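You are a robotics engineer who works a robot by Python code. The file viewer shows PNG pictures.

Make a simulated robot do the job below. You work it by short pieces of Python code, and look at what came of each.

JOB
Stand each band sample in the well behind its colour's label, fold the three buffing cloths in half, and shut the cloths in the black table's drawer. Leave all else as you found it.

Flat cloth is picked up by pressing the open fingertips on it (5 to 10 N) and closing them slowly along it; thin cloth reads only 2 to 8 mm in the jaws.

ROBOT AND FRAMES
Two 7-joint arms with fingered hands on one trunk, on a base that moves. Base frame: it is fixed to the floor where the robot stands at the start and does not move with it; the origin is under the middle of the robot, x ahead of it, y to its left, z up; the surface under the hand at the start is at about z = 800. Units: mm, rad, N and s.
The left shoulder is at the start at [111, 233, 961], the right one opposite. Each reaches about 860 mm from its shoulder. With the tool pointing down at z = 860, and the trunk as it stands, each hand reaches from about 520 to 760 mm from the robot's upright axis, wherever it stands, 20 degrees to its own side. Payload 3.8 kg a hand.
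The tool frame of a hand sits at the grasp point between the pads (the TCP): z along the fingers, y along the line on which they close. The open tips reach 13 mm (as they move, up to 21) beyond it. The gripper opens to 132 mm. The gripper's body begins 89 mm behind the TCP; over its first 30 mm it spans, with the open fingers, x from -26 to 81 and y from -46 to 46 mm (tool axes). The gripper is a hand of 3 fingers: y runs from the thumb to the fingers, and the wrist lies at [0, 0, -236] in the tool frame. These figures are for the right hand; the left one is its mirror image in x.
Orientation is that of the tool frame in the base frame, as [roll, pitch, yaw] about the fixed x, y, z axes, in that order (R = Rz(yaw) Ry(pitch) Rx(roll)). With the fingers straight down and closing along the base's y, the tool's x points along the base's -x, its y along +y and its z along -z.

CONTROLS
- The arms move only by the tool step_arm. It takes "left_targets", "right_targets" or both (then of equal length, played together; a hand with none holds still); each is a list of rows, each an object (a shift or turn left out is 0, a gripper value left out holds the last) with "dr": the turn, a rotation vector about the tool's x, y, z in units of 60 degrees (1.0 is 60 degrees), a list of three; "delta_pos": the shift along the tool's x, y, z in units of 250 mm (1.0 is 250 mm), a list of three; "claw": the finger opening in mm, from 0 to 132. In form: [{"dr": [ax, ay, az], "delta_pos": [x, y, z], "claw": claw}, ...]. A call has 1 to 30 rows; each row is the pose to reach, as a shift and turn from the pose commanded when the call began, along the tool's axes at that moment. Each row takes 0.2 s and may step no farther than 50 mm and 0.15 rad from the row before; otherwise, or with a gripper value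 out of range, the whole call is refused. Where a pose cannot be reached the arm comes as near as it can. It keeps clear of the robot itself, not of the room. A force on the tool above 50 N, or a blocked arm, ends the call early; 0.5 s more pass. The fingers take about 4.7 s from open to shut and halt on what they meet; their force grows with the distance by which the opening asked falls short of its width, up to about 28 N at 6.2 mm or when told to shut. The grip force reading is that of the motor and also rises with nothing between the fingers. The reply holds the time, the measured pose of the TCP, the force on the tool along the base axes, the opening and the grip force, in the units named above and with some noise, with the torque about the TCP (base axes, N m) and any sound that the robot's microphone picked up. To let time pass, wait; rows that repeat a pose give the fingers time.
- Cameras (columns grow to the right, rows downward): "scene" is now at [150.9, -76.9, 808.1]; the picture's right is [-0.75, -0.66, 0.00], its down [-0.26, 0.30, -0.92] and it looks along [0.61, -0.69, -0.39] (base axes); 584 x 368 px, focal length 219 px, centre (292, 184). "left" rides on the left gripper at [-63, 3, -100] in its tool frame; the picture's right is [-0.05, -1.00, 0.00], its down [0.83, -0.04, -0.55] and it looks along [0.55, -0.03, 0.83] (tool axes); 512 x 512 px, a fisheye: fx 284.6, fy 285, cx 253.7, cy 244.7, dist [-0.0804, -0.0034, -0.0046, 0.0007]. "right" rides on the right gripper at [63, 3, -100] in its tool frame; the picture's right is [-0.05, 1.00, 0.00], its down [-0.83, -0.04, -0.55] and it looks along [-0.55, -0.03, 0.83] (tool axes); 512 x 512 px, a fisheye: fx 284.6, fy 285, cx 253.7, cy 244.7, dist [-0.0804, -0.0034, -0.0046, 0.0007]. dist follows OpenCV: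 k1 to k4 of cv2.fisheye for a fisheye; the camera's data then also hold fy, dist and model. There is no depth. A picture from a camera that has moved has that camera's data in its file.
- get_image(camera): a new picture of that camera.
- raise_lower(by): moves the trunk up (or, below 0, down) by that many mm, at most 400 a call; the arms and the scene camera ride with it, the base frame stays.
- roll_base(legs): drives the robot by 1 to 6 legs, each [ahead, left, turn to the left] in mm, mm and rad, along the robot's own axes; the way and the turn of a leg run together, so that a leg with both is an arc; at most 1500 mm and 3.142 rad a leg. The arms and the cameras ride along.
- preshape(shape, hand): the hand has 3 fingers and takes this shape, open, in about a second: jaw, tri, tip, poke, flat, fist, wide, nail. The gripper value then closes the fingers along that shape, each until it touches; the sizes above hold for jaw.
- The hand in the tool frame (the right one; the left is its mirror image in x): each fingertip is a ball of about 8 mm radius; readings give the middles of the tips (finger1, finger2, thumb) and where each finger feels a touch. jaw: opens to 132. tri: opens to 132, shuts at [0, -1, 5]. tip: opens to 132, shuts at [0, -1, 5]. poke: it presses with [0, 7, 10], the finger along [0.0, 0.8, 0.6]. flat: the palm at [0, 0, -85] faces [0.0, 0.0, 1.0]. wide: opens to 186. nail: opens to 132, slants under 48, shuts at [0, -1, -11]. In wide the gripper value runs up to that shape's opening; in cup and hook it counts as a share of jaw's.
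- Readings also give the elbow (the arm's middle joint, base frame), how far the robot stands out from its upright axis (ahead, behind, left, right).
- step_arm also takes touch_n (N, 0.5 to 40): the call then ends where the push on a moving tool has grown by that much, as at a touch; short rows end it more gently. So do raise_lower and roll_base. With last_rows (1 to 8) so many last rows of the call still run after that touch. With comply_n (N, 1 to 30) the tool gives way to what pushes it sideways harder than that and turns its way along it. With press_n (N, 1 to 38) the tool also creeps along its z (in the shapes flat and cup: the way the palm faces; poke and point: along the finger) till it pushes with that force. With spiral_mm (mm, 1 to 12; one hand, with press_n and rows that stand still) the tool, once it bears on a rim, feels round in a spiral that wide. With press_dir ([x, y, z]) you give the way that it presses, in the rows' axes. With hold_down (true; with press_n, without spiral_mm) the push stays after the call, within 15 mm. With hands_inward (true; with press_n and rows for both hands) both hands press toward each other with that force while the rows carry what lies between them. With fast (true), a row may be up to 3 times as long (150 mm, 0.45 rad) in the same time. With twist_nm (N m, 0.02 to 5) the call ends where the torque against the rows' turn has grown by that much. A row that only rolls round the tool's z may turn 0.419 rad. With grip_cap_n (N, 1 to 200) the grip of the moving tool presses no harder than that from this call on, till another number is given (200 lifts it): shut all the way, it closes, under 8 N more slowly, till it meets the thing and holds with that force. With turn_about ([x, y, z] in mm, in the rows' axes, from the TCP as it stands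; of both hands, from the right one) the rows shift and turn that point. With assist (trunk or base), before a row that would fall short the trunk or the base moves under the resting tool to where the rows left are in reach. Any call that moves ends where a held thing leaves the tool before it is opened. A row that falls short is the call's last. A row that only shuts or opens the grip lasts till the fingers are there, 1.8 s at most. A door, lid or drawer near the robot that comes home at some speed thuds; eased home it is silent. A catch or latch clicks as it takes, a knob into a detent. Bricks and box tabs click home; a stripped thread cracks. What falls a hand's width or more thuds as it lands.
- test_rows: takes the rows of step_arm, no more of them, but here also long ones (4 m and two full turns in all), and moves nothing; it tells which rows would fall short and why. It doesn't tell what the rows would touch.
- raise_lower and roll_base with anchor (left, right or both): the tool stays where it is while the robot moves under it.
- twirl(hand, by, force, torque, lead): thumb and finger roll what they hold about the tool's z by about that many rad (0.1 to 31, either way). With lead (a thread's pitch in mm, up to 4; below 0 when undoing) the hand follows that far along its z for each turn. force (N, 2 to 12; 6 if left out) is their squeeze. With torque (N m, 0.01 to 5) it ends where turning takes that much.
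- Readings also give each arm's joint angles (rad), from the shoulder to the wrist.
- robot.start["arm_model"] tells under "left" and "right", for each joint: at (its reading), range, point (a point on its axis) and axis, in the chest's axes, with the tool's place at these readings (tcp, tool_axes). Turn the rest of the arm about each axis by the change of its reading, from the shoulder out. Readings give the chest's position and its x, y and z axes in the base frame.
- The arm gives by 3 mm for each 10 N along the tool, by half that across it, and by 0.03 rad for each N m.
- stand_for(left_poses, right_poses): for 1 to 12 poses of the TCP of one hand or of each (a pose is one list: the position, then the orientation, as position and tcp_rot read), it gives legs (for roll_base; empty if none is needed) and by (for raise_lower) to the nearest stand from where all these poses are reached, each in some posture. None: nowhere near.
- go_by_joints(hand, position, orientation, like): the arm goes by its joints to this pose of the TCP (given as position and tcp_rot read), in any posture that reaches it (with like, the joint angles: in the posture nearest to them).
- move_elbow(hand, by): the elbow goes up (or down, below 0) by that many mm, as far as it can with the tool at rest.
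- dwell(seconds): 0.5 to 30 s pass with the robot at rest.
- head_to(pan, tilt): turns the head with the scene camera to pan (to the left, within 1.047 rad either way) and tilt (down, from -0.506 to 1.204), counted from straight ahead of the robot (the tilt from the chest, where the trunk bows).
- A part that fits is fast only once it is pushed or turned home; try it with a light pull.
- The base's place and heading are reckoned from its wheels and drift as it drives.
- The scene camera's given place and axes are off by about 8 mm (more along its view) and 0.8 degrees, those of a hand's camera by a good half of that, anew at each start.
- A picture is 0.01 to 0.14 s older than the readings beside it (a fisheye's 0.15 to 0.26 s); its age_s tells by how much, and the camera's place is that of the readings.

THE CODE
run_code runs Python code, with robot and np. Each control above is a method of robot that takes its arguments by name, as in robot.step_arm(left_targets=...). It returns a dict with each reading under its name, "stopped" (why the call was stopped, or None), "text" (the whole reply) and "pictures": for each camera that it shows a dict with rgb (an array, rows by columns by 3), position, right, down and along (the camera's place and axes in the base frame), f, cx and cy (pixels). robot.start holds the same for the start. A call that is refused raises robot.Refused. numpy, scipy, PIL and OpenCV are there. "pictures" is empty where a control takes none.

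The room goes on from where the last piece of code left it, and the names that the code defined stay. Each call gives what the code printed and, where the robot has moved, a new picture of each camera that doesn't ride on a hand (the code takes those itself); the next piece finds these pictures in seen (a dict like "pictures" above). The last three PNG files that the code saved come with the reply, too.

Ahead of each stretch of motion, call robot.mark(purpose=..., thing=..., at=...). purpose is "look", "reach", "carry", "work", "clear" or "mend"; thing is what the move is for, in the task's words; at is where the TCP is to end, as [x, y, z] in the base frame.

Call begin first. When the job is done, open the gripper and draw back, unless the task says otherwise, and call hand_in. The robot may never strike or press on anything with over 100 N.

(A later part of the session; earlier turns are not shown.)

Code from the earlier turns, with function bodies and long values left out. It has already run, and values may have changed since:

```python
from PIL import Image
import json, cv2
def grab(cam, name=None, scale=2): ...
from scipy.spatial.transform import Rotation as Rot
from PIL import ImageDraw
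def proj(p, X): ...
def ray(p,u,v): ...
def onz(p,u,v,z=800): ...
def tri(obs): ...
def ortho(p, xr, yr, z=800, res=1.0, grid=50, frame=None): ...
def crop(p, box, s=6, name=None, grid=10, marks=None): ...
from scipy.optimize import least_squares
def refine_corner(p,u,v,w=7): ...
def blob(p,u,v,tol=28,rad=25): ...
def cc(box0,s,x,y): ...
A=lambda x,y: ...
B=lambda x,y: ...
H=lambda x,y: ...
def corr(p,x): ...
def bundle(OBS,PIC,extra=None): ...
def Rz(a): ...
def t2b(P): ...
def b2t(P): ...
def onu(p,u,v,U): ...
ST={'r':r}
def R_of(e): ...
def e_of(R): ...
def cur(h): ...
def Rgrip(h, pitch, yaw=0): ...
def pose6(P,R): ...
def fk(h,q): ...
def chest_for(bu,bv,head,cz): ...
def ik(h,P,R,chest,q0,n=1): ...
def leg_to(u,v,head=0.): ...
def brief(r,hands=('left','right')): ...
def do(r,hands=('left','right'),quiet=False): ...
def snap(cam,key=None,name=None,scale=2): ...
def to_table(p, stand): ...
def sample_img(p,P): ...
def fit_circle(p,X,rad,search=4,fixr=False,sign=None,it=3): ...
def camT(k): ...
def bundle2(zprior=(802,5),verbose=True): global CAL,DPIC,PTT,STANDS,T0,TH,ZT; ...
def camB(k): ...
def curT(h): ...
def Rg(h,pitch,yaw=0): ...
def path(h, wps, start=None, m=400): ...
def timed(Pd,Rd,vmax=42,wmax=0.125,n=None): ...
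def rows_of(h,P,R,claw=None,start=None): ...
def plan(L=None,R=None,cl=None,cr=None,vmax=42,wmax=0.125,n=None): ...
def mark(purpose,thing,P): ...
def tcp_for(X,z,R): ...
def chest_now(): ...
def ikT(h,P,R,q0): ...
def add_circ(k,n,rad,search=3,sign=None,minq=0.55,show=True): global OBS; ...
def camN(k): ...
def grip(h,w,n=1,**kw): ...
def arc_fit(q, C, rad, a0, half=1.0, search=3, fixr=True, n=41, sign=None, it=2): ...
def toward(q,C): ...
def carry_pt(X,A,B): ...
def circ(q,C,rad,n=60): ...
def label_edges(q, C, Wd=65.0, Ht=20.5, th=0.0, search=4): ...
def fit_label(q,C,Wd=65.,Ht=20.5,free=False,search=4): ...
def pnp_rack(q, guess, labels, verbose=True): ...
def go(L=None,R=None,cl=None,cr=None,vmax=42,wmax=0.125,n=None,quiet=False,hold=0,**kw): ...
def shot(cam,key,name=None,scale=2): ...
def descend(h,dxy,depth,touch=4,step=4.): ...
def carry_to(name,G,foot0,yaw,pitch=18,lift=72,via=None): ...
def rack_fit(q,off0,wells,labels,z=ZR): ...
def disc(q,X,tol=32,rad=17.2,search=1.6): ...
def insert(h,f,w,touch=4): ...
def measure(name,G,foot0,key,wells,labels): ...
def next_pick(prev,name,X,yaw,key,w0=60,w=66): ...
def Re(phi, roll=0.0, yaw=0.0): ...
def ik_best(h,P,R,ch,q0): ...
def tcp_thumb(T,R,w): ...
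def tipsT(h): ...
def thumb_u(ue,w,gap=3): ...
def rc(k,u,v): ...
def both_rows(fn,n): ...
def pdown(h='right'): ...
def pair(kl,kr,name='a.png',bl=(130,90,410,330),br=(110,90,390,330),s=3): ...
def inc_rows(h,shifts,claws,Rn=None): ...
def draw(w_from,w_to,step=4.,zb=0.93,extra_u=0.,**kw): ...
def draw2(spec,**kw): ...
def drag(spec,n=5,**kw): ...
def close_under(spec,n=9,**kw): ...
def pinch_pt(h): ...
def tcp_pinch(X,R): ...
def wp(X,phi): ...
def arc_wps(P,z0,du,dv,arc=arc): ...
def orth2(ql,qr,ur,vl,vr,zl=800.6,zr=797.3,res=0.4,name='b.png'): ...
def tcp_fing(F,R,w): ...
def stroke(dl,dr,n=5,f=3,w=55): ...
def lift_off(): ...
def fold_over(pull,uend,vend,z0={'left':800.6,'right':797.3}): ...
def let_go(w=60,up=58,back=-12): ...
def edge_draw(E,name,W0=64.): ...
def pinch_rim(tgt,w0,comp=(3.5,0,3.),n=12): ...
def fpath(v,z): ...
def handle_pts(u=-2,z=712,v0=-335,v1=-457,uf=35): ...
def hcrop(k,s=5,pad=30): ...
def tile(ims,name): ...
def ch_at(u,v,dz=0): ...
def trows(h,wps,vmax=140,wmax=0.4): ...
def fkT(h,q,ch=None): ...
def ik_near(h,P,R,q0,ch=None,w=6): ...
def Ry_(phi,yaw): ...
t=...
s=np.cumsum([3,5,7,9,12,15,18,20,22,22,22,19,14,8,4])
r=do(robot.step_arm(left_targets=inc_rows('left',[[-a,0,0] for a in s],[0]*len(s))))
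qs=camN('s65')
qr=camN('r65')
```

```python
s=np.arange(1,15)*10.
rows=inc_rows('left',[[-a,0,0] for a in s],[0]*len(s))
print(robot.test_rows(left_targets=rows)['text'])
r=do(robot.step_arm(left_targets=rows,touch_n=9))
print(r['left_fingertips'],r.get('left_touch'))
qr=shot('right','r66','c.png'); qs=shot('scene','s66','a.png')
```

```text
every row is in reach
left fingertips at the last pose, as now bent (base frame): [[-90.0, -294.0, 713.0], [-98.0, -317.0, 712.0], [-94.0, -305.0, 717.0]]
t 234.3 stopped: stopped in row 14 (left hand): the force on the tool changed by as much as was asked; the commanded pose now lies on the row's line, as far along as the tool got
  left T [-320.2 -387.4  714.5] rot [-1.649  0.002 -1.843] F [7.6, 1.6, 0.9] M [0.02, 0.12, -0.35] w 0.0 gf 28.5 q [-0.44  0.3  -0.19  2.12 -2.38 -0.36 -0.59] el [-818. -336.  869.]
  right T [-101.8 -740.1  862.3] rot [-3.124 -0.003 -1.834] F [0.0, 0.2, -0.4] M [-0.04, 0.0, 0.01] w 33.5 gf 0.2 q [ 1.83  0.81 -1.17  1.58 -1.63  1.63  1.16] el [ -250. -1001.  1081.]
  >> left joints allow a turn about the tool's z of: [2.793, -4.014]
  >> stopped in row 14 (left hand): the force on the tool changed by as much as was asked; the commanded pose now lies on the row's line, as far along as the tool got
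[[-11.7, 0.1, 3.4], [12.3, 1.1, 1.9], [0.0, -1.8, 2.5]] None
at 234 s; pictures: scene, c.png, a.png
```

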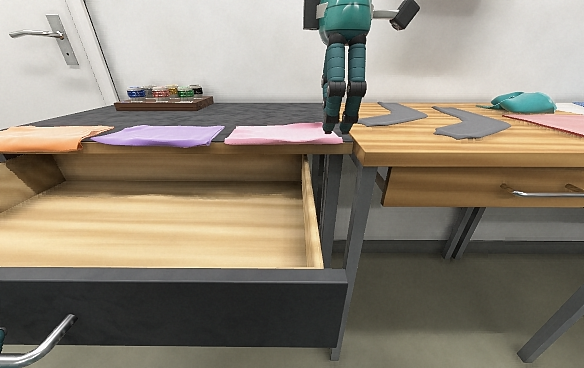

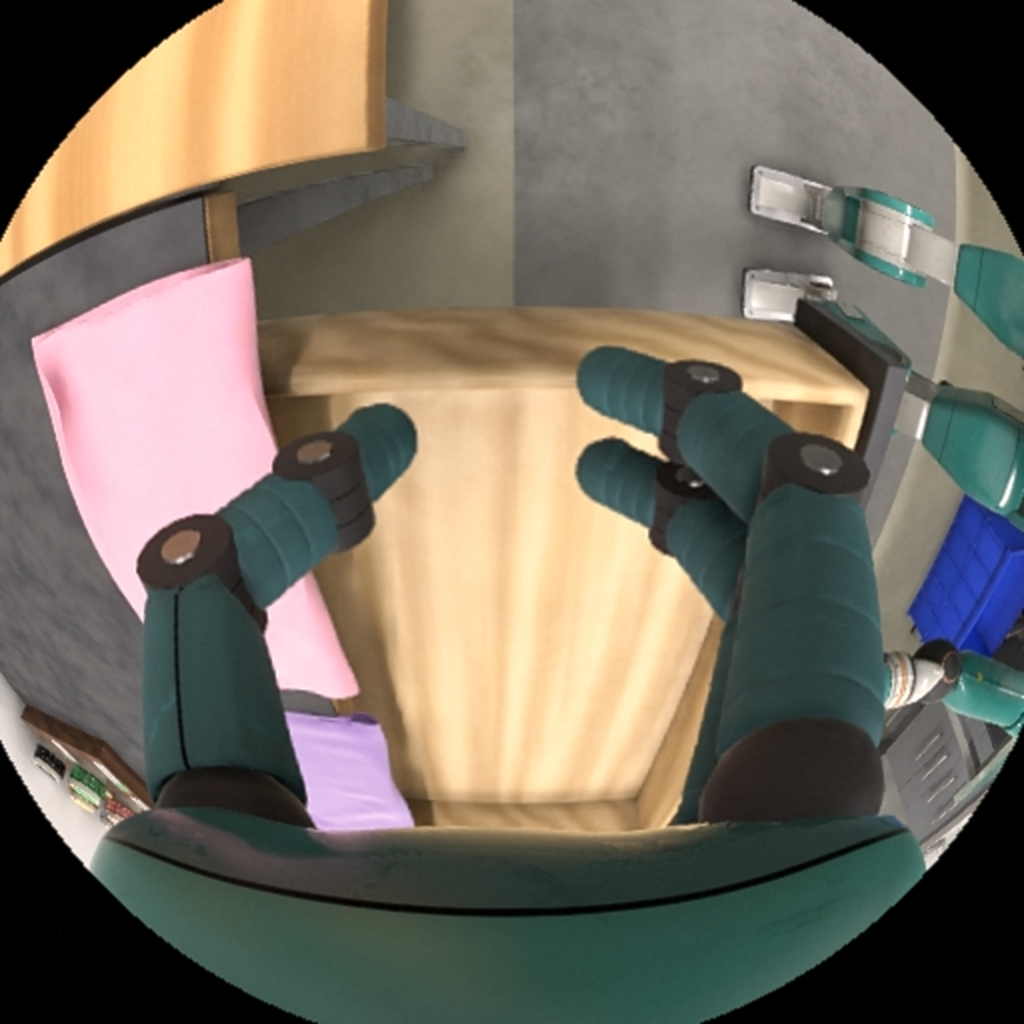

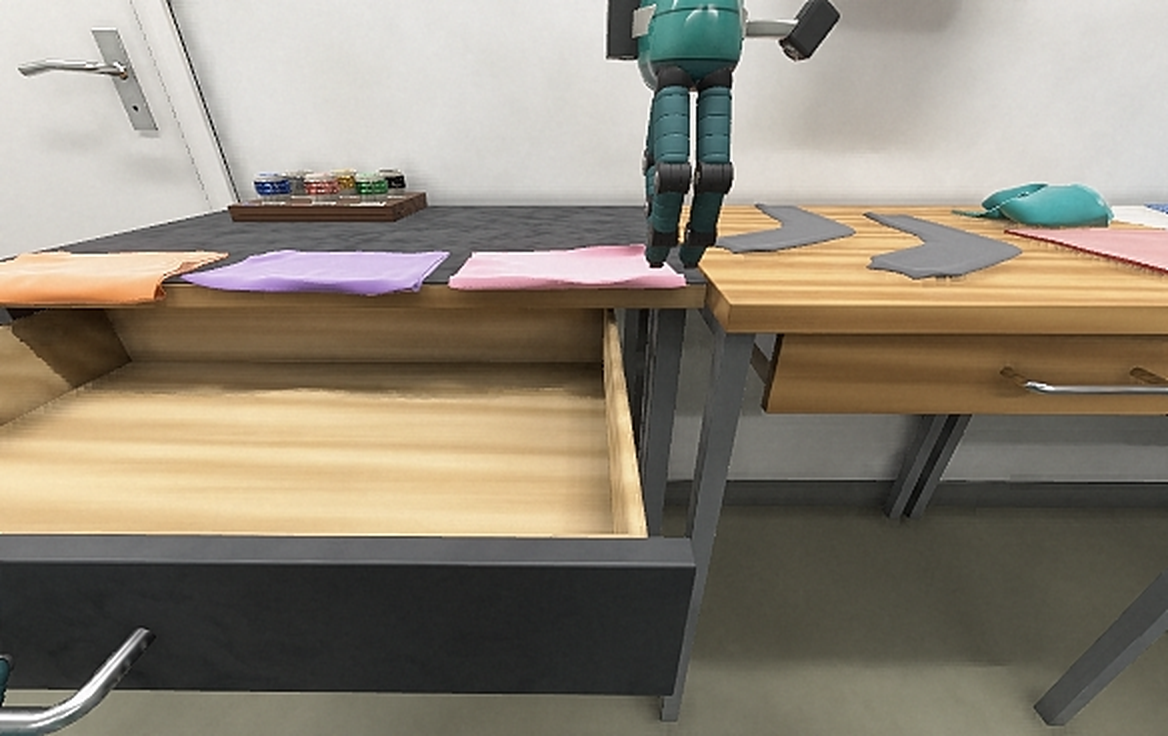

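```python
qs=camN('s61')
# hand camera extent (right hand was at u=48, TCP z 813.5, v=-741.5 in its own frame)
for px in [(762,130),(785,152),(806,120),(785,102),(722,128),(636,128),(604,97),(604,148)]:
    dd=ray(qs,*H(*px)); t=(44-qs['position'][0])/dd[0]; print(px,(qs['position']+t*dd).round(0))
ql=camN('l62'); qr=camN('r62')
orth2(ql,qr,(-60,130),(-640,-500),(-810,-670),res=0.25,name='b.png')
P0,_=curT('left'); print(P0)
for nm,mid in [('plain',[([-345,-400,800],Re(78)),([-270,-450,860],Re(58)),([-150,-530,835],Re(42))]),
               ('yaw-20',[([-345,-400,800],Ry_(78,-10)),([-270,-450,860],Ry_(58,-20)),([-150,-530,835],Ry_(42,-10))]),
               ('yaw-35',[([-345,-410,800],Ry_(78,-20)),([-270,-470,860],Ry_(58,-35)),([-150,-530,835],Ry_(42,-15))]),
               ('yaw+20',[([-345,-400,800],Ry_(78,10)),([-270,-450,860],Ry_(58,20)),([-150,-530,835],Ry_(42,10))])]:
    wps=[([-356,-388,716],Re(85))]+mid+[([-70,-560,795],Re(40)),([-16,-560,797],Re(40)),([-75,-560,900],Re(40)),([-65,-427,790],Re(35)),([-175,-427,690],Re(20))]
    rows=trows('left',wps,70,0.2); print(nm,len(rows),robot.test_rows(left_targets=rows)['text'].split('\n')[0][:260])
```

```text
(762, 130) [  44. -792.  927.]
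(785, 152) [  44. -810.  913.]
(806, 120) [  44. -820.  932.]
(785, 102) [  44. -804.  943.]
(722, 128) [  44. -764.  928.]
(636, 128) [  44. -707.  928.]
(604, 97) [  44. -685.  945.]
(604, 148) [  44. -686.  916.]
[-320.203 -387.413  714.5  ]
plain 17 left hand would fall short: row 3, 4, 5, 6, 7, 8, 9, 10, 11, 12, 13, 14, 15, 16, 17 (row 3: joint 4 at its end (1 is at the shoulder); short by 17.0 mm and 0.017 rad; another posture of the arm reaches the last pose; with assist the robot looks for a place fro
yaw-20 17 left hand would fall short: row 3, 4, 5, 6, 7, 8, 9, 10, 11, 12, 13, 14, 15, 16, 17 (row 3: joint 4 at its end (1 is at the shoulder); short by 8.0 mm and 0.017 rad; another posture of the arm reaches the last pose; with assist the robot looks for a place from
yaw-35 18 left hand would fall short: row 4, 5, 6, 7, 8, 9, 10, 11, 12, 13, 14, 15, 16, 17, 18 (row 4: joint 4 at its end (1 is at the shoulder); short by 24.0 mm and 0.087 rad; another posture of the arm reaches the last pose; with assist the robot looks for a place fr
yaw+20 17 left hand would fall short: row 3, 4, 5, 6, 7, 8, 9, 10, 11, 12, 13, 14, 15, 16, 17 (row 3: the arm would meet the robot's body; short by 24.0 mm and 0.052 rad; another posture of the arm reaches the last pose; with assist the robot looks for a place from whic
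at 234 s; pictures: scene, b.png
```

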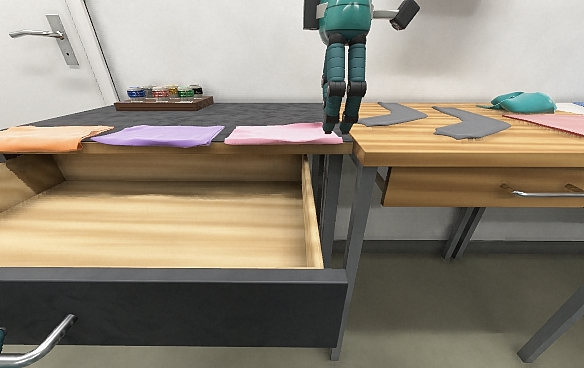

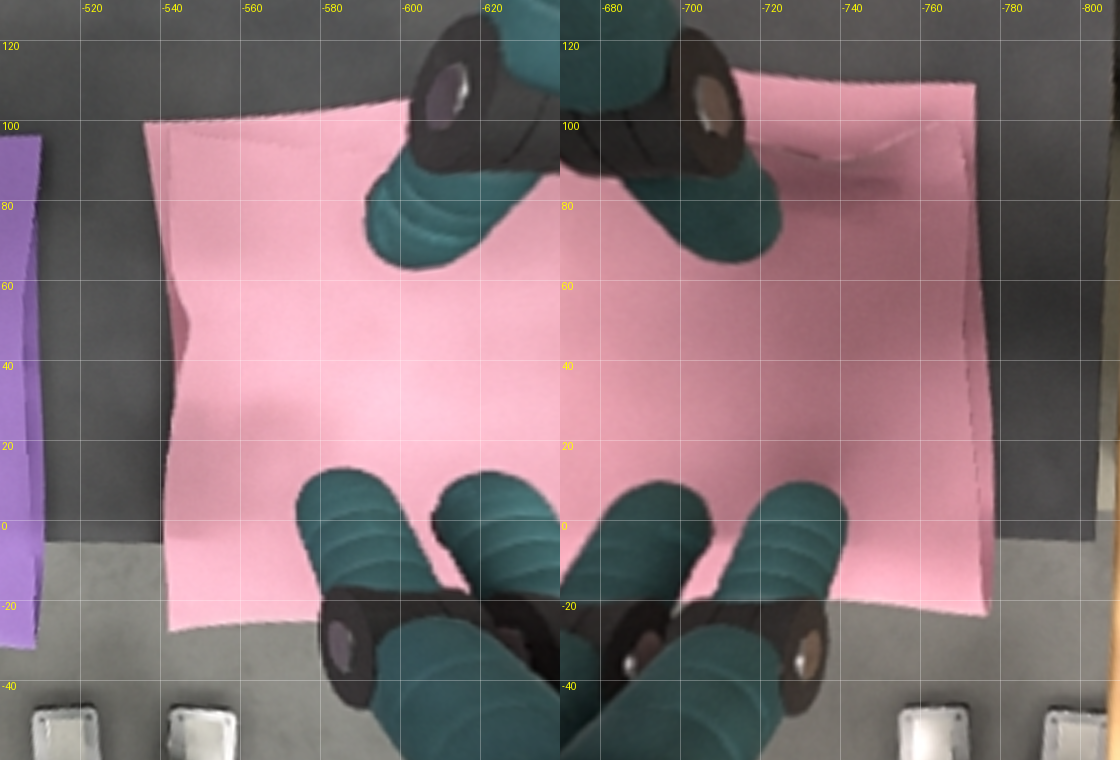

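```python
qL=np.array(ST['r']['left_joint angles']); P,R,pts=fkT('left',qL); print(pts.round(0))
q2=qL.copy(); q2[3]=2.5; p2=fkT('left',q2)[2]; print('min wrist-shoulder',np.linalg.norm(p2[5]-p2[1]),'now',np.linalg.norm(pts[5]-pts[1]))
SH=pts[1]
def wdist(wps):
    Pd,Rd=path('left',wps); Wr=Pd-236*Rd.as_matrix()[:,:,2]; return np.linalg.norm(Wr-SH,axis=1).min()
tail=[([-70,-560,795],Re(40)),([-16,-560,797],Re(40)),([-75,-560,900],Re(40)),([-65,-427,790],Re(35)),([-175,-427,690],Re(20))]
opts={}
for y1 in (-15,-30,-45):
  for v1 in (-390,-350):
    for ph1 in (88,78):
        mid=[([-350,v1,790],Ry_(ph1,y1*0.7)),([-290,v1-15,838],Ry_(ph1-8,y1)),([-190,v1-70,835],Ry_(58,y1)),([-115,-530,812],Ry_(44,y1*0.3))]
        wps=[([-354,-388,718],Re(85))]+mid+tail
        rows=trows('left',wps,70,0.2); opts[(y1,v1,ph1)]=wps
        print(y1,v1,ph1,round(wdist(wps)),len(rows),robot.test_rows(left_targets=rows)['text'].split('\n')[0][-230:])
```

```text
[[-585. -489. 1079.]
 [-592. -421. 1084.]
 [-665. -395. 1027.]
 [-817. -335.  869.]
 [-740. -348.  807.]
 [-556. -387.  733.]
 [-501. -387.  729.]]
min wrist-shoulder 252.74126114589157 now 354.35750199292306
-15 -390 88 219 17 , 12, 13, 14, 15, 16, 17 (row 4: joint 4 at its end (1 is at the shoulder); short by 31.0 mm and 0.07 rad; another posture of the arm reaches the last pose; with assist the robot looks for a place from which the rows are in reach)
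-15 -390 78 201 17 , 12, 13, 14, 15, 16, 17 (row 3: joint 4 at its end (1 is at the shoulder); short by 7.0 mm and 0.017 rad; another posture of the arm reaches the last pose; with assist the robot looks for a place from which the rows are in reach)
-15 -350 88 233 17 8, 9, 10, 11, 12, 13, 14 (row 4: joint 4 at its end (1 is at the shoulder); short by 6.0 mm and 0.017 rad; another posture of the arm reaches the last pose; with assist the robot looks for a place from which the rows are in reach)
-15 -350 78 218 17  10, 11, 12, 13, 14, 15 (row 4: joint 4 at its end (1 is at the shoulder); short by 51.0 mm and 0.105 rad; another posture of the arm reaches the last pose; with assist the robot looks for a place from which the rows are in reach)
-30 -390 88 251 18 fall short: row 6, 7, 8 (row 6: joint 4 at its end (1 is at the shoulder); short by 48.0 mm and 0.157 rad; another posture of the arm reaches the last pose; with assist the robot looks for a place from which the rows are in reach)
-30 -390 78 233 18 , 10, 11, 12, 13, 14, 15 (row 5: joint 4 at its end (1 is at the shoulder); short by 66.0 mm and 0.14 rad; another posture of the arm reaches the last pose; with assist the robot looks for a place from which the rows are in reach)
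-30 -350 88 271 18 every row is in reach
-30 -350 78 257 18 every row is in reach
-45 -390 88 295 20 every row is in reach
-45 -390 78 271 20 every row is in reach
-45 -350 88 303 20 every row is in reach
-45 -350 78 298 20 every row is in reach
at 234 s; pictures: scene
```

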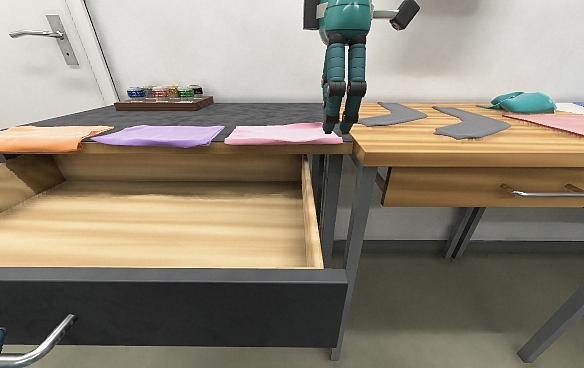

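```python
def hand_balls(h,w):
    # spheres (x,y,z,r) in the tool frame
    s=1 if h=='right' else -1; B=[]
    for x,sg in ((12,1),(-12,1),(0,-1)):
        tip=np.array([x,sg*(w/2+8.5),4.5]); dip=np.array([x,sg*(w/2+24),-12]); pip=np.array([x,sg*(0.33*w+41),-40]); mcp=np.array([x,sg*33,-92])
        B+=[[*tip,8.5],[*(tip+dip)/2,9],[*dip,11],[*(dip+pip)/2,10],[*pip,12],[*(pip+mcp)/2,12],[*mcp,14]]
    B+=[[0,20,-115,28],[0,-20,-115,28],[0,0,-170,46],[0,0,-236,50],[s*68,3,-118,22],[-s*45,0,-118,16]]
    return np.array(B,float)
BOX={'slab':([-4,-800,768],[600,20,800]),'wood':([-72,-1600,765],[600,-803,806]),'front':([-292,-728,658],[-274,-62,765]),'fwall':([-274,-703,660],[-262,-85,751]),
     'rwall':([-262,-703,660],[80,-691,751]),'lwall':([-262,-97,660],[80,-85,751]),'floor':([-262,-703,660],[80,-85,672]),'handle':([-335,-461,706],[-292,-321,718])}
OFF={'left':np.zeros(3),'right':np.array([3.,-14,-3])}
def clear(h,wps,w,start=None,boxes=None):
    Pd,Rd=path(h,wps,start,120); B=hand_balls(h,w); out={}
    C=Pd[:,None,:]-OFF[h]+np.einsum('nij,kj->nki',Rd.as_matrix(),B[:,:3])
    for k,(a,b) in (boxes or BOX).items():
        dd=np.linalg.norm(np.maximum(np.maximum(np.array(a)-C,C-np.array(b)),0),axis=2)-B[:,3]; i=np.unravel_index(dd.argmin(),dd.shape)
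        if dd.min()<40: out[k]=(round(dd.min()),Pd[i[0]].round(0).tolist(),int(i[1]))
    return out
for phi in (50,55,60):
    RG=Re(phi)
    preL=tcp_fing([-50,-564,781],RG,32); preR=tcp_fing([-48,-752,778],RG,32)
    wl=[([-354,-388,718],Re(85)),([-350,-390,790],Ry_(88,-31)),([-290,-405,838],Ry_(80,-45)),([-190,-460,835],Ry_(62,-42)),([-105,-540,815],Ry_(phi+1,-12)),(preL,RG)]
    wr=[([-95,-748,830],Re(phi*0.6)),(preR,RG)]
    tl=[([-17,-564,804],RG),([-75,-560,900],Re(40)),([-65,-427,790],Re(35)),([-175,-427,690],Re(20))]
    tr=[([-15,-752,801],RG),([-73,-748,897],Re(40)),([-63,-615,787],Re(35)),([-173,-615,687],Re(20))]
    print(phi,preL.round(1),robot.test_rows(left_targets=trows('left',wl+tl,60,0.15))['text'].split('\n')[0][-230:])
    print(phi,robot.test_rows(right_targets=trows('right',wr+tr,60,0.15))['text'].split('\n')[0][-230:])
print(clear('left',wl[1:],32,start=(np.array(wl[0][0],float),wl[0][1]))); print(clear('right',wr,32))
```

```text
50 [ -38.4 -564.   802.6] every row is in reach
50 every row is in reach
55 [ -40.3 -564.   803.5] every row is in reach
55 every row is in reach
60 [ -42.3 -564.   804.3] every row is in reach
60 every row is in reach
{'slab': (24, [-42.0, -564.0, 804.0], 14), 'front': (21, [-268.0, -414.0, 838.0], 11), 'fwall': (37, [-250.0, -422.0, 837.0], 11), 'handle': (5, [-354.0, -388.0, 745.0], 7)}
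{'slab': (24, [-40.0, -752.0, 801.0], 14), 'rwall': (23, [-40.0, -752.0, 801.0], 9)}
at 234 s; pictures: scene
```

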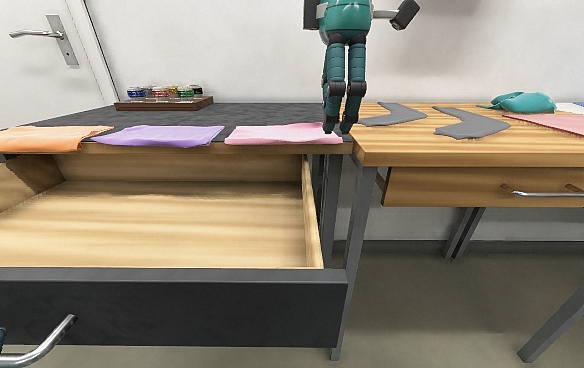

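```python
RG=Re(60)
mark('clear',"black table's drawer",[-360,-388,716])
r=do(robot.step_arm(left_targets=inc_rows('left',[[1,0,-.5],[2,0,-1],[2,0,-1.5],[1,0,-2],[-2,0,-2],[-9,0,-2],[-20,0,-2],[-31,0,-1],[-39,0,0]],[6,12,18,24,30,32,32,32,32])))
print(r['left_fingertips'])
preL=tcp_fing([-55,-564,781],RG,32); preR=tcp_fing([-53,-751,778],RG,32)
wl=[([-356,-390,790],Ry_(88,-31)),([-292,-405,840],Ry_(80,-45)),([-190,-460,836],Ry_(64,-42)),([-108,-540,815],Ry_(60,-12)),(preL,RG)]
wr=[([-95,-748,830],Re(36)),(preR,RG)]
print(clear('left',wl,32))
a=plan(L=wl,R=wr,cl=32,cr=32); print(len(a['left_targets'])); t=robot.test_rows(**a)['text']; print(t)
if r['stopped'] is None and 'fall short' not in t:
    mark('reach','pink buffing cloth',preL)
    r=do(robot.step_arm(**a)); do(robot.dwell(seconds=0.5),quiet=True)
    ql=shot('left','l67','b.png'); qr=shot('right','r67','c.png')
```

```text
t 236.8 stopped: None
  left T [-362.4 -389.   713.7] rot [-1.66   0.001 -1.843] F [0.2, 1.5, 0.4] M [0.04, 0.11, -0.29] w 31.3 gf 0.0 q [-0.54  0.36 -0.26  2.13 -2.4  -0.48 -0.56] el [-838. -323.  899.]
  right T [-102.3 -740.2  862.8] rot [-3.124 -0.003 -1.834] F [0.0, 0.3, -0.4] M [-0.04, 0.0, 0.01] w 33.5 gf 0.1 q [ 1.83  0.81 -1.17  1.58 -1.63  1.63  1.16] el [ -250. -1001.  1081.]
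  >> left joints allow a turn about the tool's z of: [2.793, -4.014]
[[-12.4, 24.0, 4.9], [11.9, 24.2, 5.1], [0.3, -25.0, 3.9]]
{'slab': (27, [-47.0, -564.0, 804.0], 14), 'front': (22, [-269.0, -414.0, 840.0], 11), 'fwall': (39, [-248.0, -424.0, 839.0], 11), 'handle': (13, [-361.0, -389.0, 746.0], 7)}
18
every row is in reach
left fingertips at the last pose, as now bent (base frame): [[127.0, -537.0, 781.0], [121.0, -560.0, 781.0], [147.0, -555.0, 824.0]]
right fingertips at the last pose, as now bent (base frame): [[73.0, -740.0, 776.0], [79.0, -717.0, 776.0], [101.0, -735.0, 822.0]]
t 242.1 stopped: None
  left T [ -48.1 -565.7  804.3] rot [-2.098  0.    -1.846] F [0.3, 1.3, 0.2] M [-0.08, 0.1, -0.23] w 31.7 gf 0.1 q [ 1.2   0.78 -1.05  2.04 -0.01 -1.46 -1.73] el [-329. -276.  915.]
  right T [ -45.6 -751.   800.8] rot [-2.098  0.004 -1.845] F [-1.0, 0.6, 0.2] M [-0.03, -0.06, -0.04] w 29.9 gf 0.0 q [ 2.03  0.76 -2.05  2.   -2.86  1.35  2.26] el [-244. -976. 1116.]
  >> left joints allow a turn about the tool's z of: [2.618, -3.316]
  >> right joints allow a turn about the tool's z of: [0.698, -5.76]
at 243 s; pictures: scene, b.png, c.png
```

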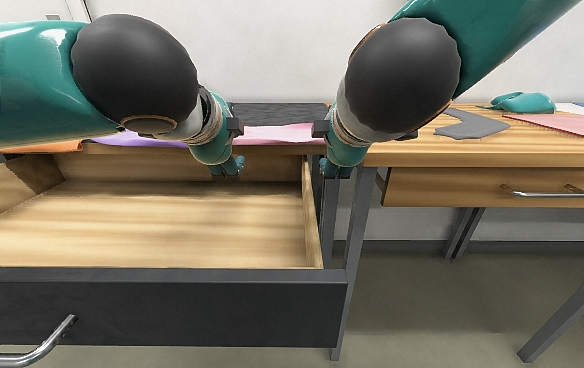

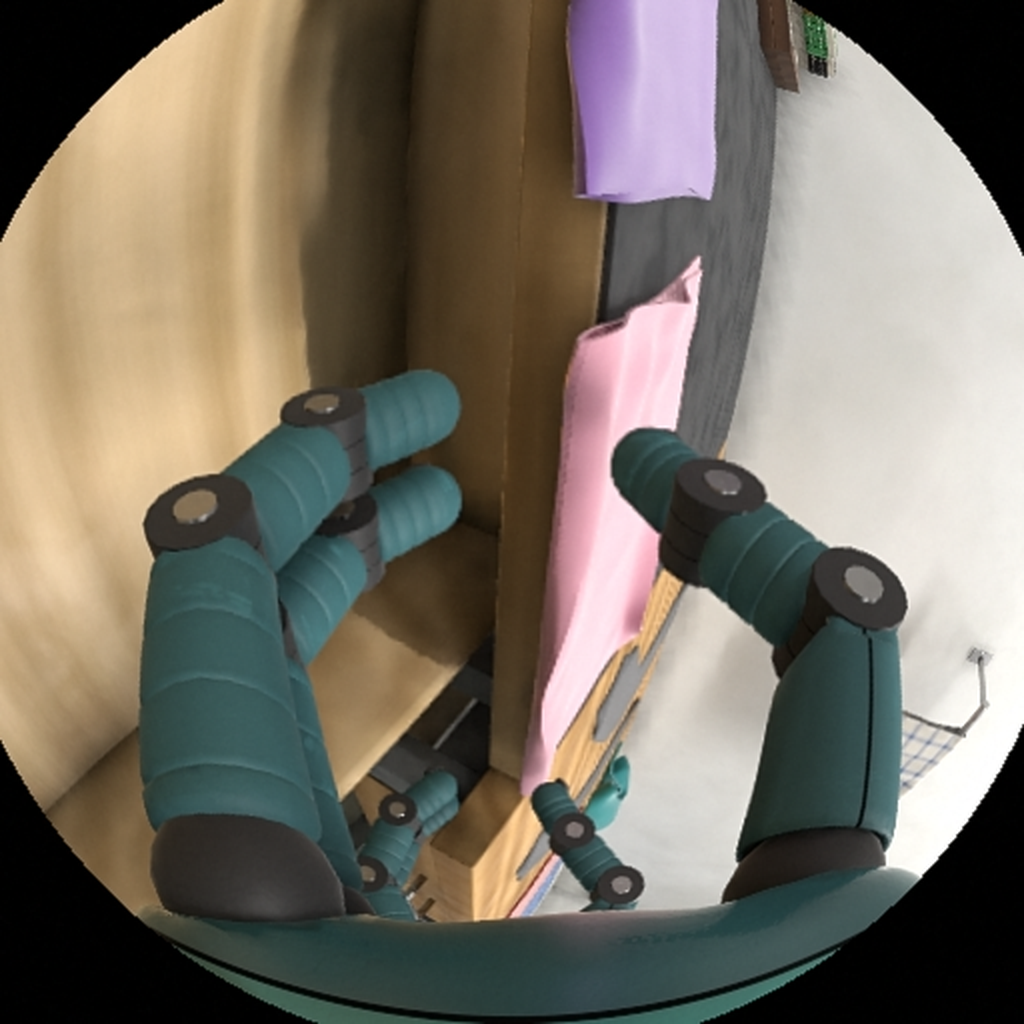

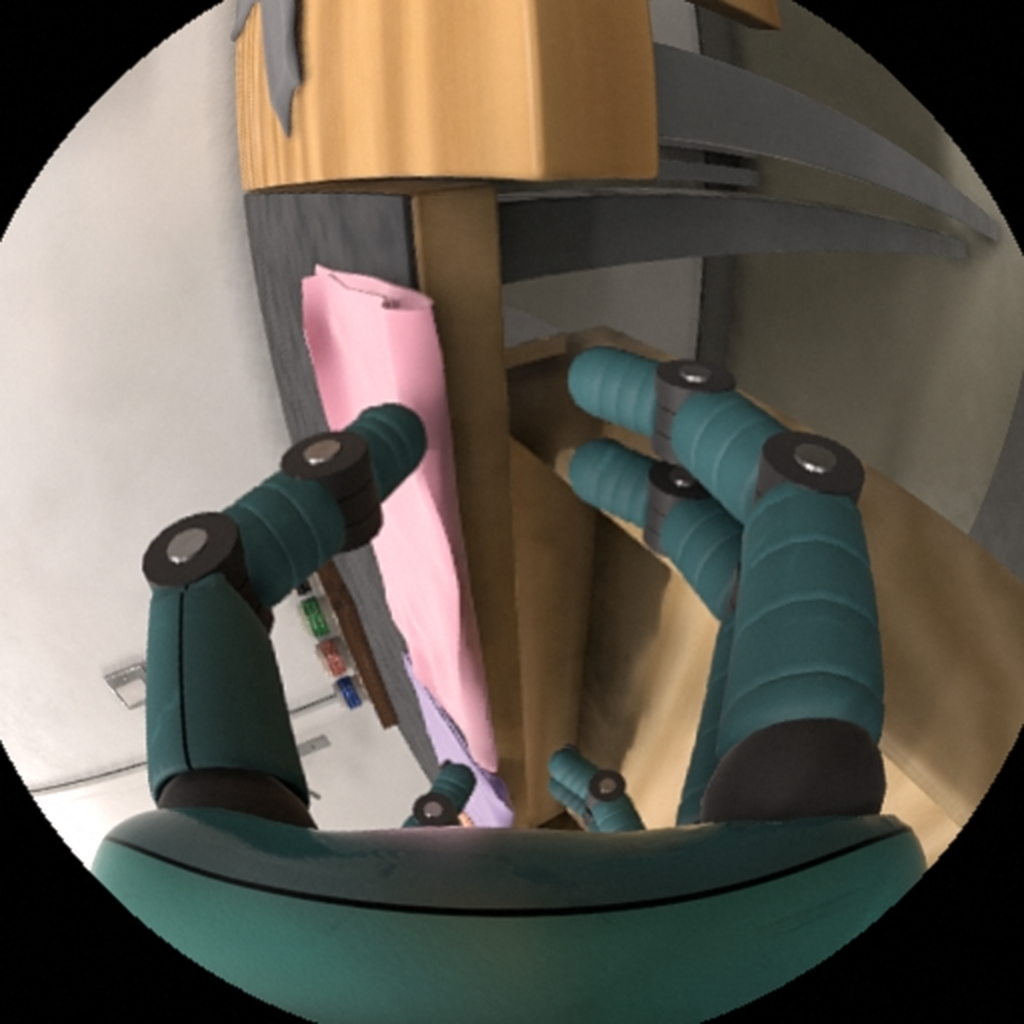

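```python
ql=camN('l67'); qr=camN('r67'); print(ql['position'],qr['position'])
tile([crop(ql,(240,90,360,220),6,None,10),crop(qr,(140,85,260,215),6,None,10)],'a.png')
def onu(q,x,y,u):
    dd=ray(q,x,y); return q['position']+dd*(u-q['position'][0])/dd[0]
def onv(q,x,y,v):
    dd=ray(q,x,y); return q['position']+dd*(v-q['position'][1])/dd[1]
print('L rim',onz(ql,*H(607,230),799.5),onz(ql,*H(603,300),799.5),'slab bottom',onz(ql,*H(517,230),768.5),onz(ql,*H(500,560),768.5))
print('R rim',onz(qr,*H(410,215),796.3),onz(qr,*H(415,275),796.3),'slab bottom',onz(qr,*H(497,215),765.3),onz(qr,*H(515,560),765.3))
print('crease L',tri([(ql,*H(580,337)),(camN('l62'),*H(325,274))]))
print('crease R',tri([(qr,*H(433,301)),(camN('r62'),*H(683,243))]))
print('purple crease R',tri([(ql,*H(577,197)),(camN('l62'),*H(307,169))]))
print(tipsT('left'),tipsT('right'))
```

```text
[-134.266 -502.678  844.833] [-136.922 -813.538  850.901]
(1440, 780)
L rim [ -12.755 -519.217  799.5  ] [ -11.463 -536.802  799.5  ] slab bottom [   1.059 -524.604  768.5  ] [  -1.547 -639.199  768.5  ]
R rim [   5.57  -799.911  796.3  ] [   6.289 -782.439  796.3  ] slab bottom [  13.992 -795.265  765.3  ] [  16.578 -659.104  765.3  ]
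crease L (array([ -27.135, -541.917,  800.902]), [0.11345502804530173, 0.11345502804527491])
crease R (array([ -21.772, -779.781,  803.619]), [1.761897068124069, 1.7618970681242123])
purple crease R (array([ -32.267, -509.421,  800.158]), [1.200671018199448, 1.2006710181992044])
[[ -55.975 -552.862  781.178]
 [ -55.981 -577.162  780.905]
 [ -32.313 -565.638  824.075]] [[ -52.485 -763.234  776.967]
 [ -53.367 -738.535  777.843]
 [ -28.815 -751.36   820.412]]
at 243 s; pictures: a.png
```

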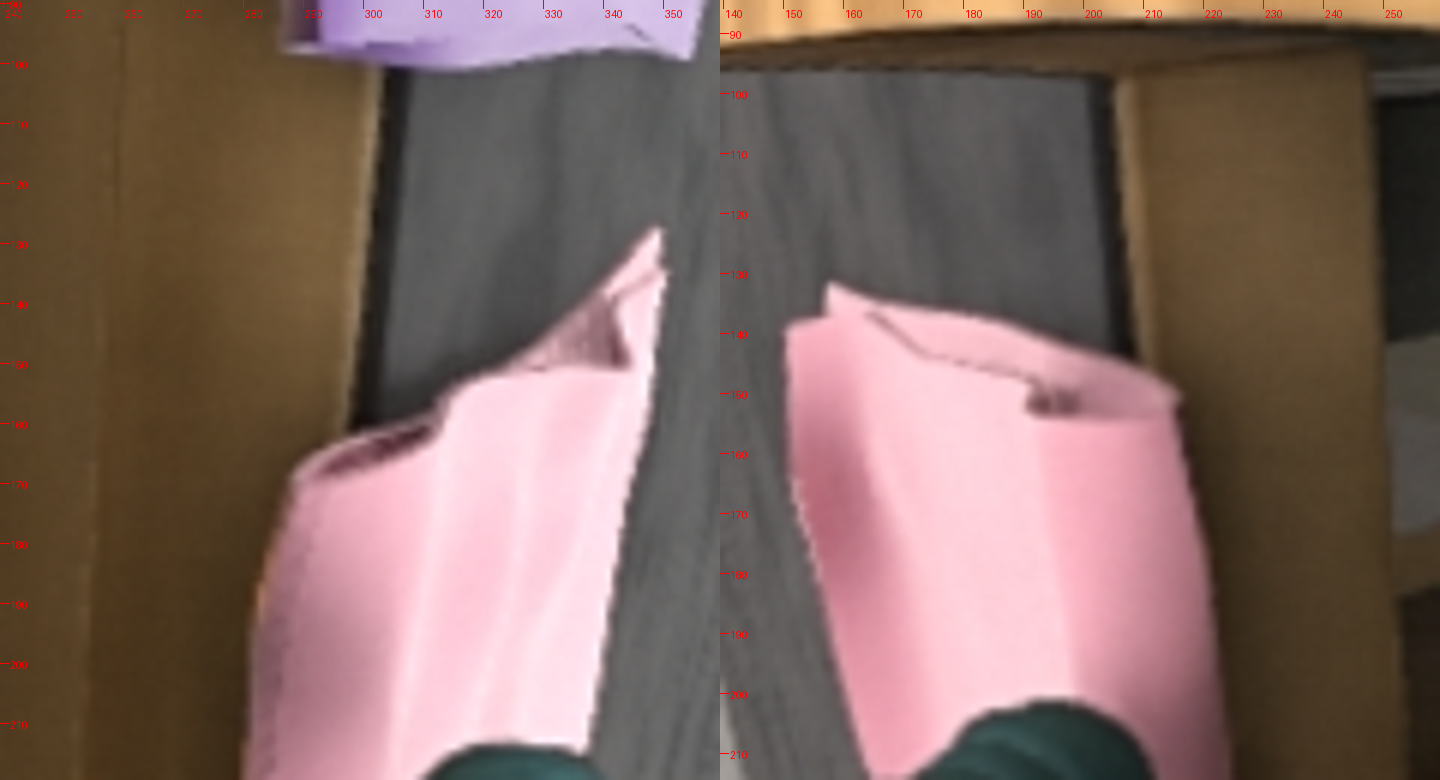

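```python
def prof(q,v,u0,zr=(755,812),n=228,dv=3):
    zs=np.linspace(*zr,n); out=0
    for d_ in np.linspace(-dv,dv,7):
        uv=proj(q,np.stack([np.full(n,u0),np.full(n,v+d_),zs],1)).astype(np.float32)
        out=out+cv2.remap(q['rgb'].astype(np.float32),uv[None,:,0],uv[None,:,1],cv2.INTER_CUBIC)[0]
    return zs,out/7
def edges(q,v,u0,k=5):
    zs,p=prof(q,v,u0); g=np.linalg.norm(np.gradient(p,axis=0),axis=1); sg=np.gradient(p.sum(1))
    pk=[i for i in range(3,len(g)-3) if g[i]==g[i-3:i+4].max()]; pk=sorted(sorted(pk,key=lambda i:-g[i])[:k])
    return [(round(zs[i],1),round(float(np.sign(sg[i])*g[i]),1)) for i in pk]
for k,v,u0 in [('l63',-262,-3),('l63',-275,-3),('l67',-525,-4),('l67',-530,-4),('r67',-790,-1),('r67',-797,-1),('l42',-272,-2),('r41',-535,2)]:
    q=camN(k); print(k,q['position'].round(0),v,edges(q,v,u0))
def face(q,u0,vr,zr=(745,830),res=0.25):
    vs=np.arange(vr[1],vr[0],-res); zs=np.arange(zr[1],zr[0],-res); Z,V=np.meshgrid(zs,vs,indexing='ij')
    uv=proj(q,np.stack([np.full_like(Z,u0),V,Z],-1)).astype(np.float32); im=Image.fromarray(cv2.remap(q['rgb'],uv[...,0],uv[...,1],cv2.INTER_CUBIC)); dr=ImageDraw.Draw(im,'RGBA')
    for z in range(int(np.ceil(zr[0]/10)*10),zr[1],10): y=(zr[1]-z)/res; dr.line([(0,y),(im.width,y)],fill=(255,255,255,60)); dr.text((2,y),str(z),fill=(255,255,0,255))
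    for v in range(int(np.ceil(vr[0]/20)*20),vr[1],20): x=(vr[1]-v)/res; dr.line([(x,0),(x,im.height)],fill=(255,255,255,60)); dr.text((x+2,2),str(v),fill=(255,255,0,255))
    return im
tile([face(ql,-4,(-680,-490)),face(qr,-1,(-820,-640))],'a.png')
```

```text
l63 [-141. -328.  712.] -262 [(np.float64(770.6), 11.5), (np.float64(772.8), -7.5), (np.float64(776.1), -6.2), (np.float64(777.9), -6.2), (np.float64(781.6), -7.4)]
l63 [-141. -328.  712.] -275 [(np.float64(769.1), 9.6), (np.float64(770.6), 13.1), (np.float64(792.9), -62.0), (np.float64(796.2), 75.5), (np.float64(808.2), -8.2)]
l67 [-134. -503.  845.] -525 [(np.float64(772.3), 6.3), (np.float64(794.4), 12.2), (np.float64(795.9), -39.5), (np.float64(798.2), 20.0), (np.float64(807.5), -2.1)]
l67 [-134. -503.  845.] -530 [(np.float64(772.6), 3.1), (np.float64(784.4), 1.3), (np.float64(795.7), -39.2), (np.float64(798.2), 22.1), (np.float64(806.2), -3.4)]
r67 [-137. -814.  851.] -790 [(np.float64(773.6), 14.0), (np.float64(793.7), -1.7), (np.float64(796.4), 10.7), (np.float64(798.2), -29.3), (np.float64(800.4), 18.9)]
r67 [-137. -814.  851.] -797 [(np.float64(773.3), 10.5), (np.float64(796.4), 12.7), (np.float64(798.2), -31.0), (np.float64(800.4), 16.3), (np.float64(807.2), 2.7)]
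l42 [ -90. -238.  854.] -272 [(np.float64(771.6), 18.7), (np.float64(794.2), 6.0), (np.float64(795.9), -24.0), (np.float64(798.2), 15.2), (np.float64(808.5), 4.3)]
r41 [ -82. -550.  867.] -535 [(np.float64(767.1), 16.4), (np.float64(781.1), 1.4), (np.float64(792.4), -38.5), (np.float64(794.7), 15.2), (np.float64(806.0), 1.7)]
(1480, 340)
at 243 s; pictures: a.png
```

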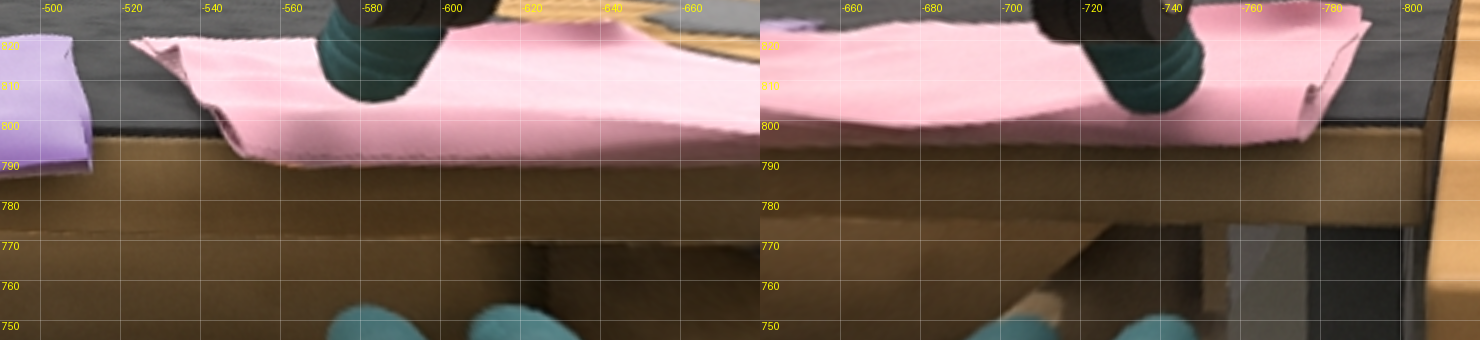

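```python
def zc(k,pts,s=10,r=13):
    q=camN(k); ims=[]
    for x,y in pts:
        x,y=int(x/2),int(y/2); ims.append(crop(q,(x-r,y-r,x+r,y+r),s,None,5))
    return ims
def grid2(rows,name):
    W=max(sum(i.width for i in r_) for r_ in rows); Hh=sum(max(i.height for i in r_) for r_ in rows); o=Image.new('RGB',(W,Hh)); y=0
    for r_ in rows:
        x=0
        for i in r_: o.paste(i,(x,y)); x+=i.width
        y+=max(i.height for i in r_)
    o.save(name)
grid2([zc('r62',[(265,283),(621,157),(383,697),(620,695),(683,243),(617,718)]),zc('r67',[(316,265),(407,196),(405,657),(492,765),(433,301),(510,820)]),
       zc('l62',[(747,276),(325,274),(748,195),(307,169),(640,708),(395,722)]),zc('l67',[(698,256),(580,337),(711,198),(577,197),(640,640),(527,790)])],'a.png')
```

```text
at 243 s; pictures: a.png
```

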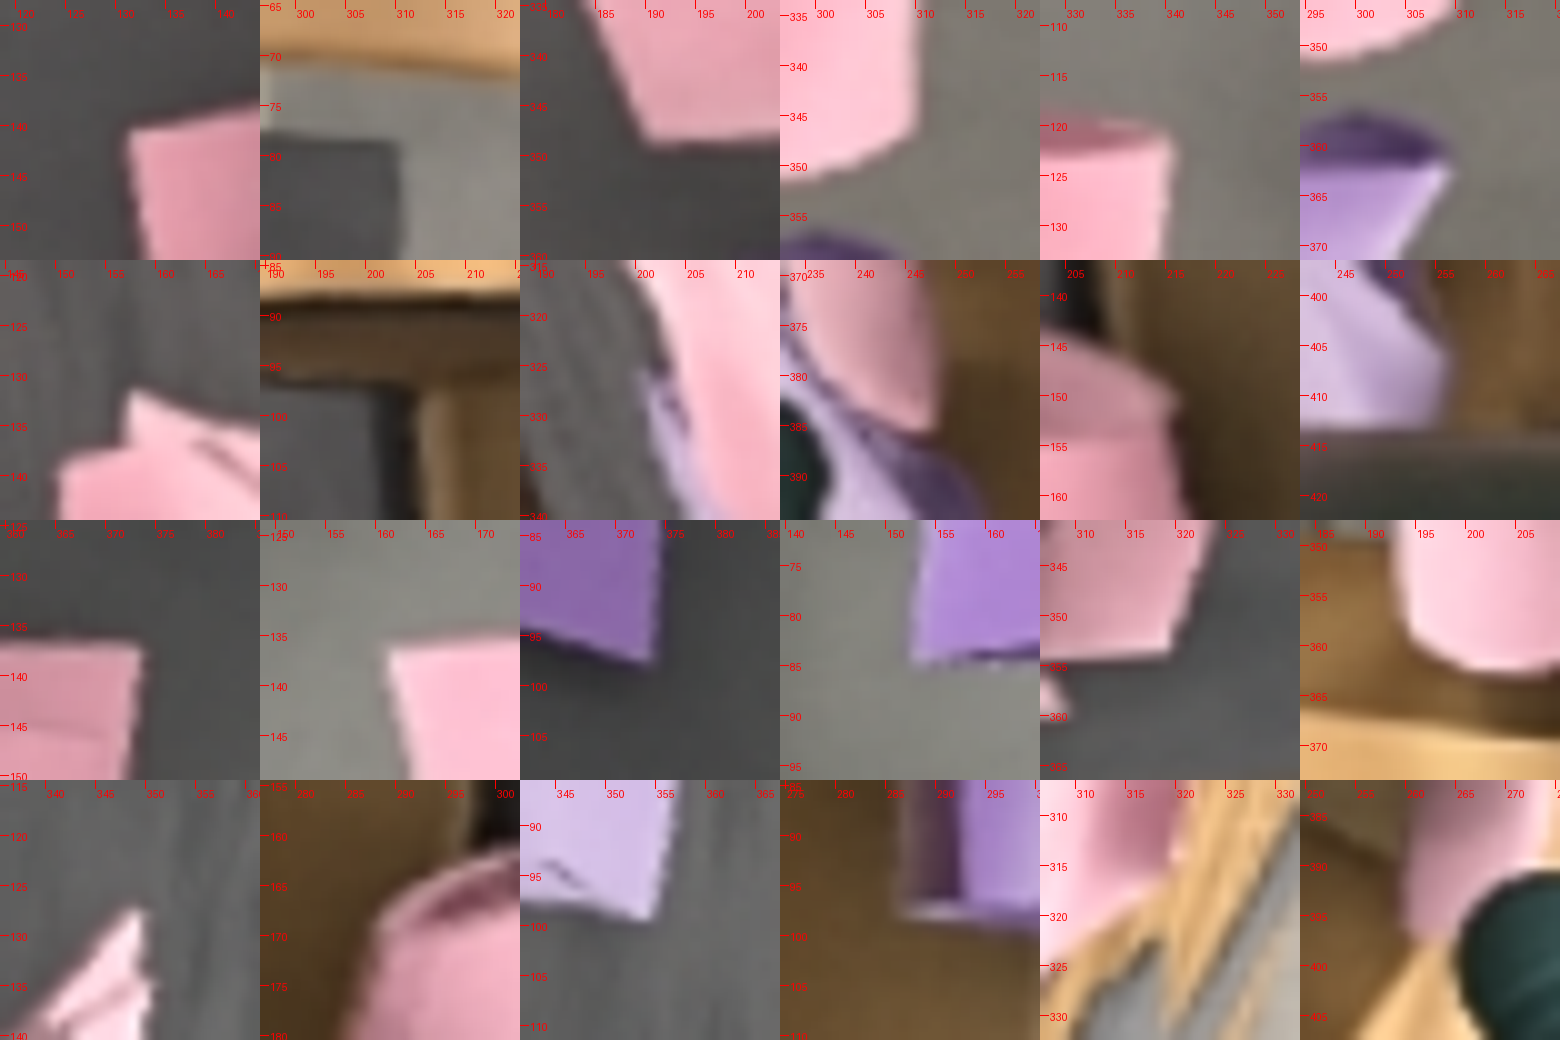

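```python
OBS={'A':{'r62':(132.5,140.5),'r67':(157.3,131.3),'l62':(318.5,353.8)},'B':{'r62':(309.5,79),'r67':(201,97)},
'C':{'l62':(373.6,137.3),'l67':(349.3,127),'r62':(190.3,348.5)},'D':{'l62':(161.3,136.3),'l67':(288.3,169),'r62':(309.5,347),'r67':(247.5,385.5)},
'E':{'r62':(340.5,122),'r67':(215.3,151),'l62':(194.5,359),'l67':(260.5,397)},'F':{'l62':(373.7,97.6),'l67':(354.7,99.5),'r67':(200.3,325.5),'r62':(200,361.5)},
'G':{'l62':(152.5,84.7),'l67':(285.5,97.5),'r62':(309,362.5),'r67':(255.5,406)}}
ZP={'A':800.6,'B':799,'C':800.6}; CM={k:camN(k) for k in ['l62','r62','l67','r67']}; nm=list(OBS)
X0=np.array([tri([(CM[k],*p) for k,p in OBS[n].items()])[0] for n in nm]); tL,tR=tipsT('left'),tipsT('right')
def shifted(q,t,w):
    Rm=Rot.from_rotvec(w).as_matrix(); o=dict(q); o['position']=q['position']+t
    for a in ('right','down','along'): o[a]=Rm@q[a]
    return o
def res(x):
    T={'l62':np.zeros(3),'r62':x[0:3],'l67':x[3:6],'r67':x[6:9]}; Wv=dict(zip(['l62','r62','l67','r67'],x[9:21].reshape(4,3))); X=x[21:].reshape(-1,3); out=[]
    C={k:shifted(CM[k],T[k],Wv[k]) for k in CM}
    for i,n in enumerate(nm):
        for k,p in OBS[n].items(): out+=list((proj(C[k],X[i])-p)/1.0)
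        if n in ZP: out.append((X[i][2]-ZP[n])/0.7)
    def tipw(k,t): return C[k]['position']+Rot.from_rotvec(Wv[k]).as_matrix()@(t-CM[k]['position'])
    out+=list((proj(C['l67'],tipw('r67',tR[2]))-H(547,797))/1.5)+list((proj(C['r67'],tipw('l67',tL[2]))-H(460,778))/1.5)
    out+=list(x[9:21]/0.005)+list(x[3:6]/5)+list((x[6:9]-x[0:3])/5)
    return np.array(out)
s=least_squares(res,np.concatenate([np.zeros(21),X0.ravel()]),loss='soft_l1'); x=s.x
print('shift to map: r62',x[0:3].round(1),'l67',x[3:6].round(1),'r67',x[6:9].round(1),'rot',x[9:21].round(3)); X=x[21:].reshape(-1,3)
for n,p in zip(nm,X): print(n,p.round(1))
print(s.fun.round(1))
for k,t,w_,tp in (('l67',x[3:6],x[15:18],tL),('r67',x[6:9],x[18:21],tR)):
    o=CM[k]['position']+t+(tp-CM[k]['position'])@Rot.from_rotvec(w_).as_matrix().T; print(k,'tips in map',o.round(1).tolist(),'offset',(o-tp).mean(0).round(1))
print('rim left in map',onz(shifted(CM['l62'],np.zeros(3),x[9:12]),*H(397,220),799))
```

```text
shift to map: r62 [-6.6 19.   1.3] l67 [-0.1  2.6  1.6] r67 [-7.3 21.8 -1.2] rot [ 0.003 -0.002 -0.006  0.001 -0.005  0.015 -0.004  0.003 -0.002  0.004  0.003  0.002]
A [ 101.1 -753.7  800.8]
B [ -10.3 -784.4  799.2]
C [  99.7 -535.8  800.5]
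D [ -26.9 -540.6  801.8]
E [ -28.8 -758.8  802.3]
F [  95.3 -510.2  803.3]
G [ -32.2 -508.1  800.4]
[-0.1 -0.1  0.7  0.2  0.1  0.3  0.2 -0.1  0.6  0.1 -0.5  0.3  0.1  0.  -0.3  0.2  0.   0.6 -0.1  0.5 -0.5  0.3  0.4  0.3 -0.4  0.5  0.5 -0.2 -0.4 -0.4  0.1
 -0.5 -2.  -0.1  0.2 -0.1  0.4 -0.5  0.1  0.7  0.8 -1.5  1.8 -0.2  0.4  0.1 -0.8  2.  -1.7 -1.5 -4.7  1.2  0.8 -2.3  2.   0.6 -0.4 -1.2  0.3 -0.9  3.  -0.7
  0.5 -0.5  0.8  0.7  0.5 -0.   0.5  0.3 -0.1  0.6 -0.5]
l67 tips in map [[-56.3, -550.7, 782.7], [-56.4, -575.0, 782.6], [-32.6, -563.4, 825.6]] offset [-0.4  2.2  1.6]
r67 tips in map [[-60.2, -741.0, 775.7], [-61.1, -716.3, 776.7], [-36.4, -729.2, 819.1]] offset [-7.6 22.2 -1.2]
rim left in map [  -5.229 -526.202  799.   ]
at 243 s; pictures: none, as the robot has not moved
```

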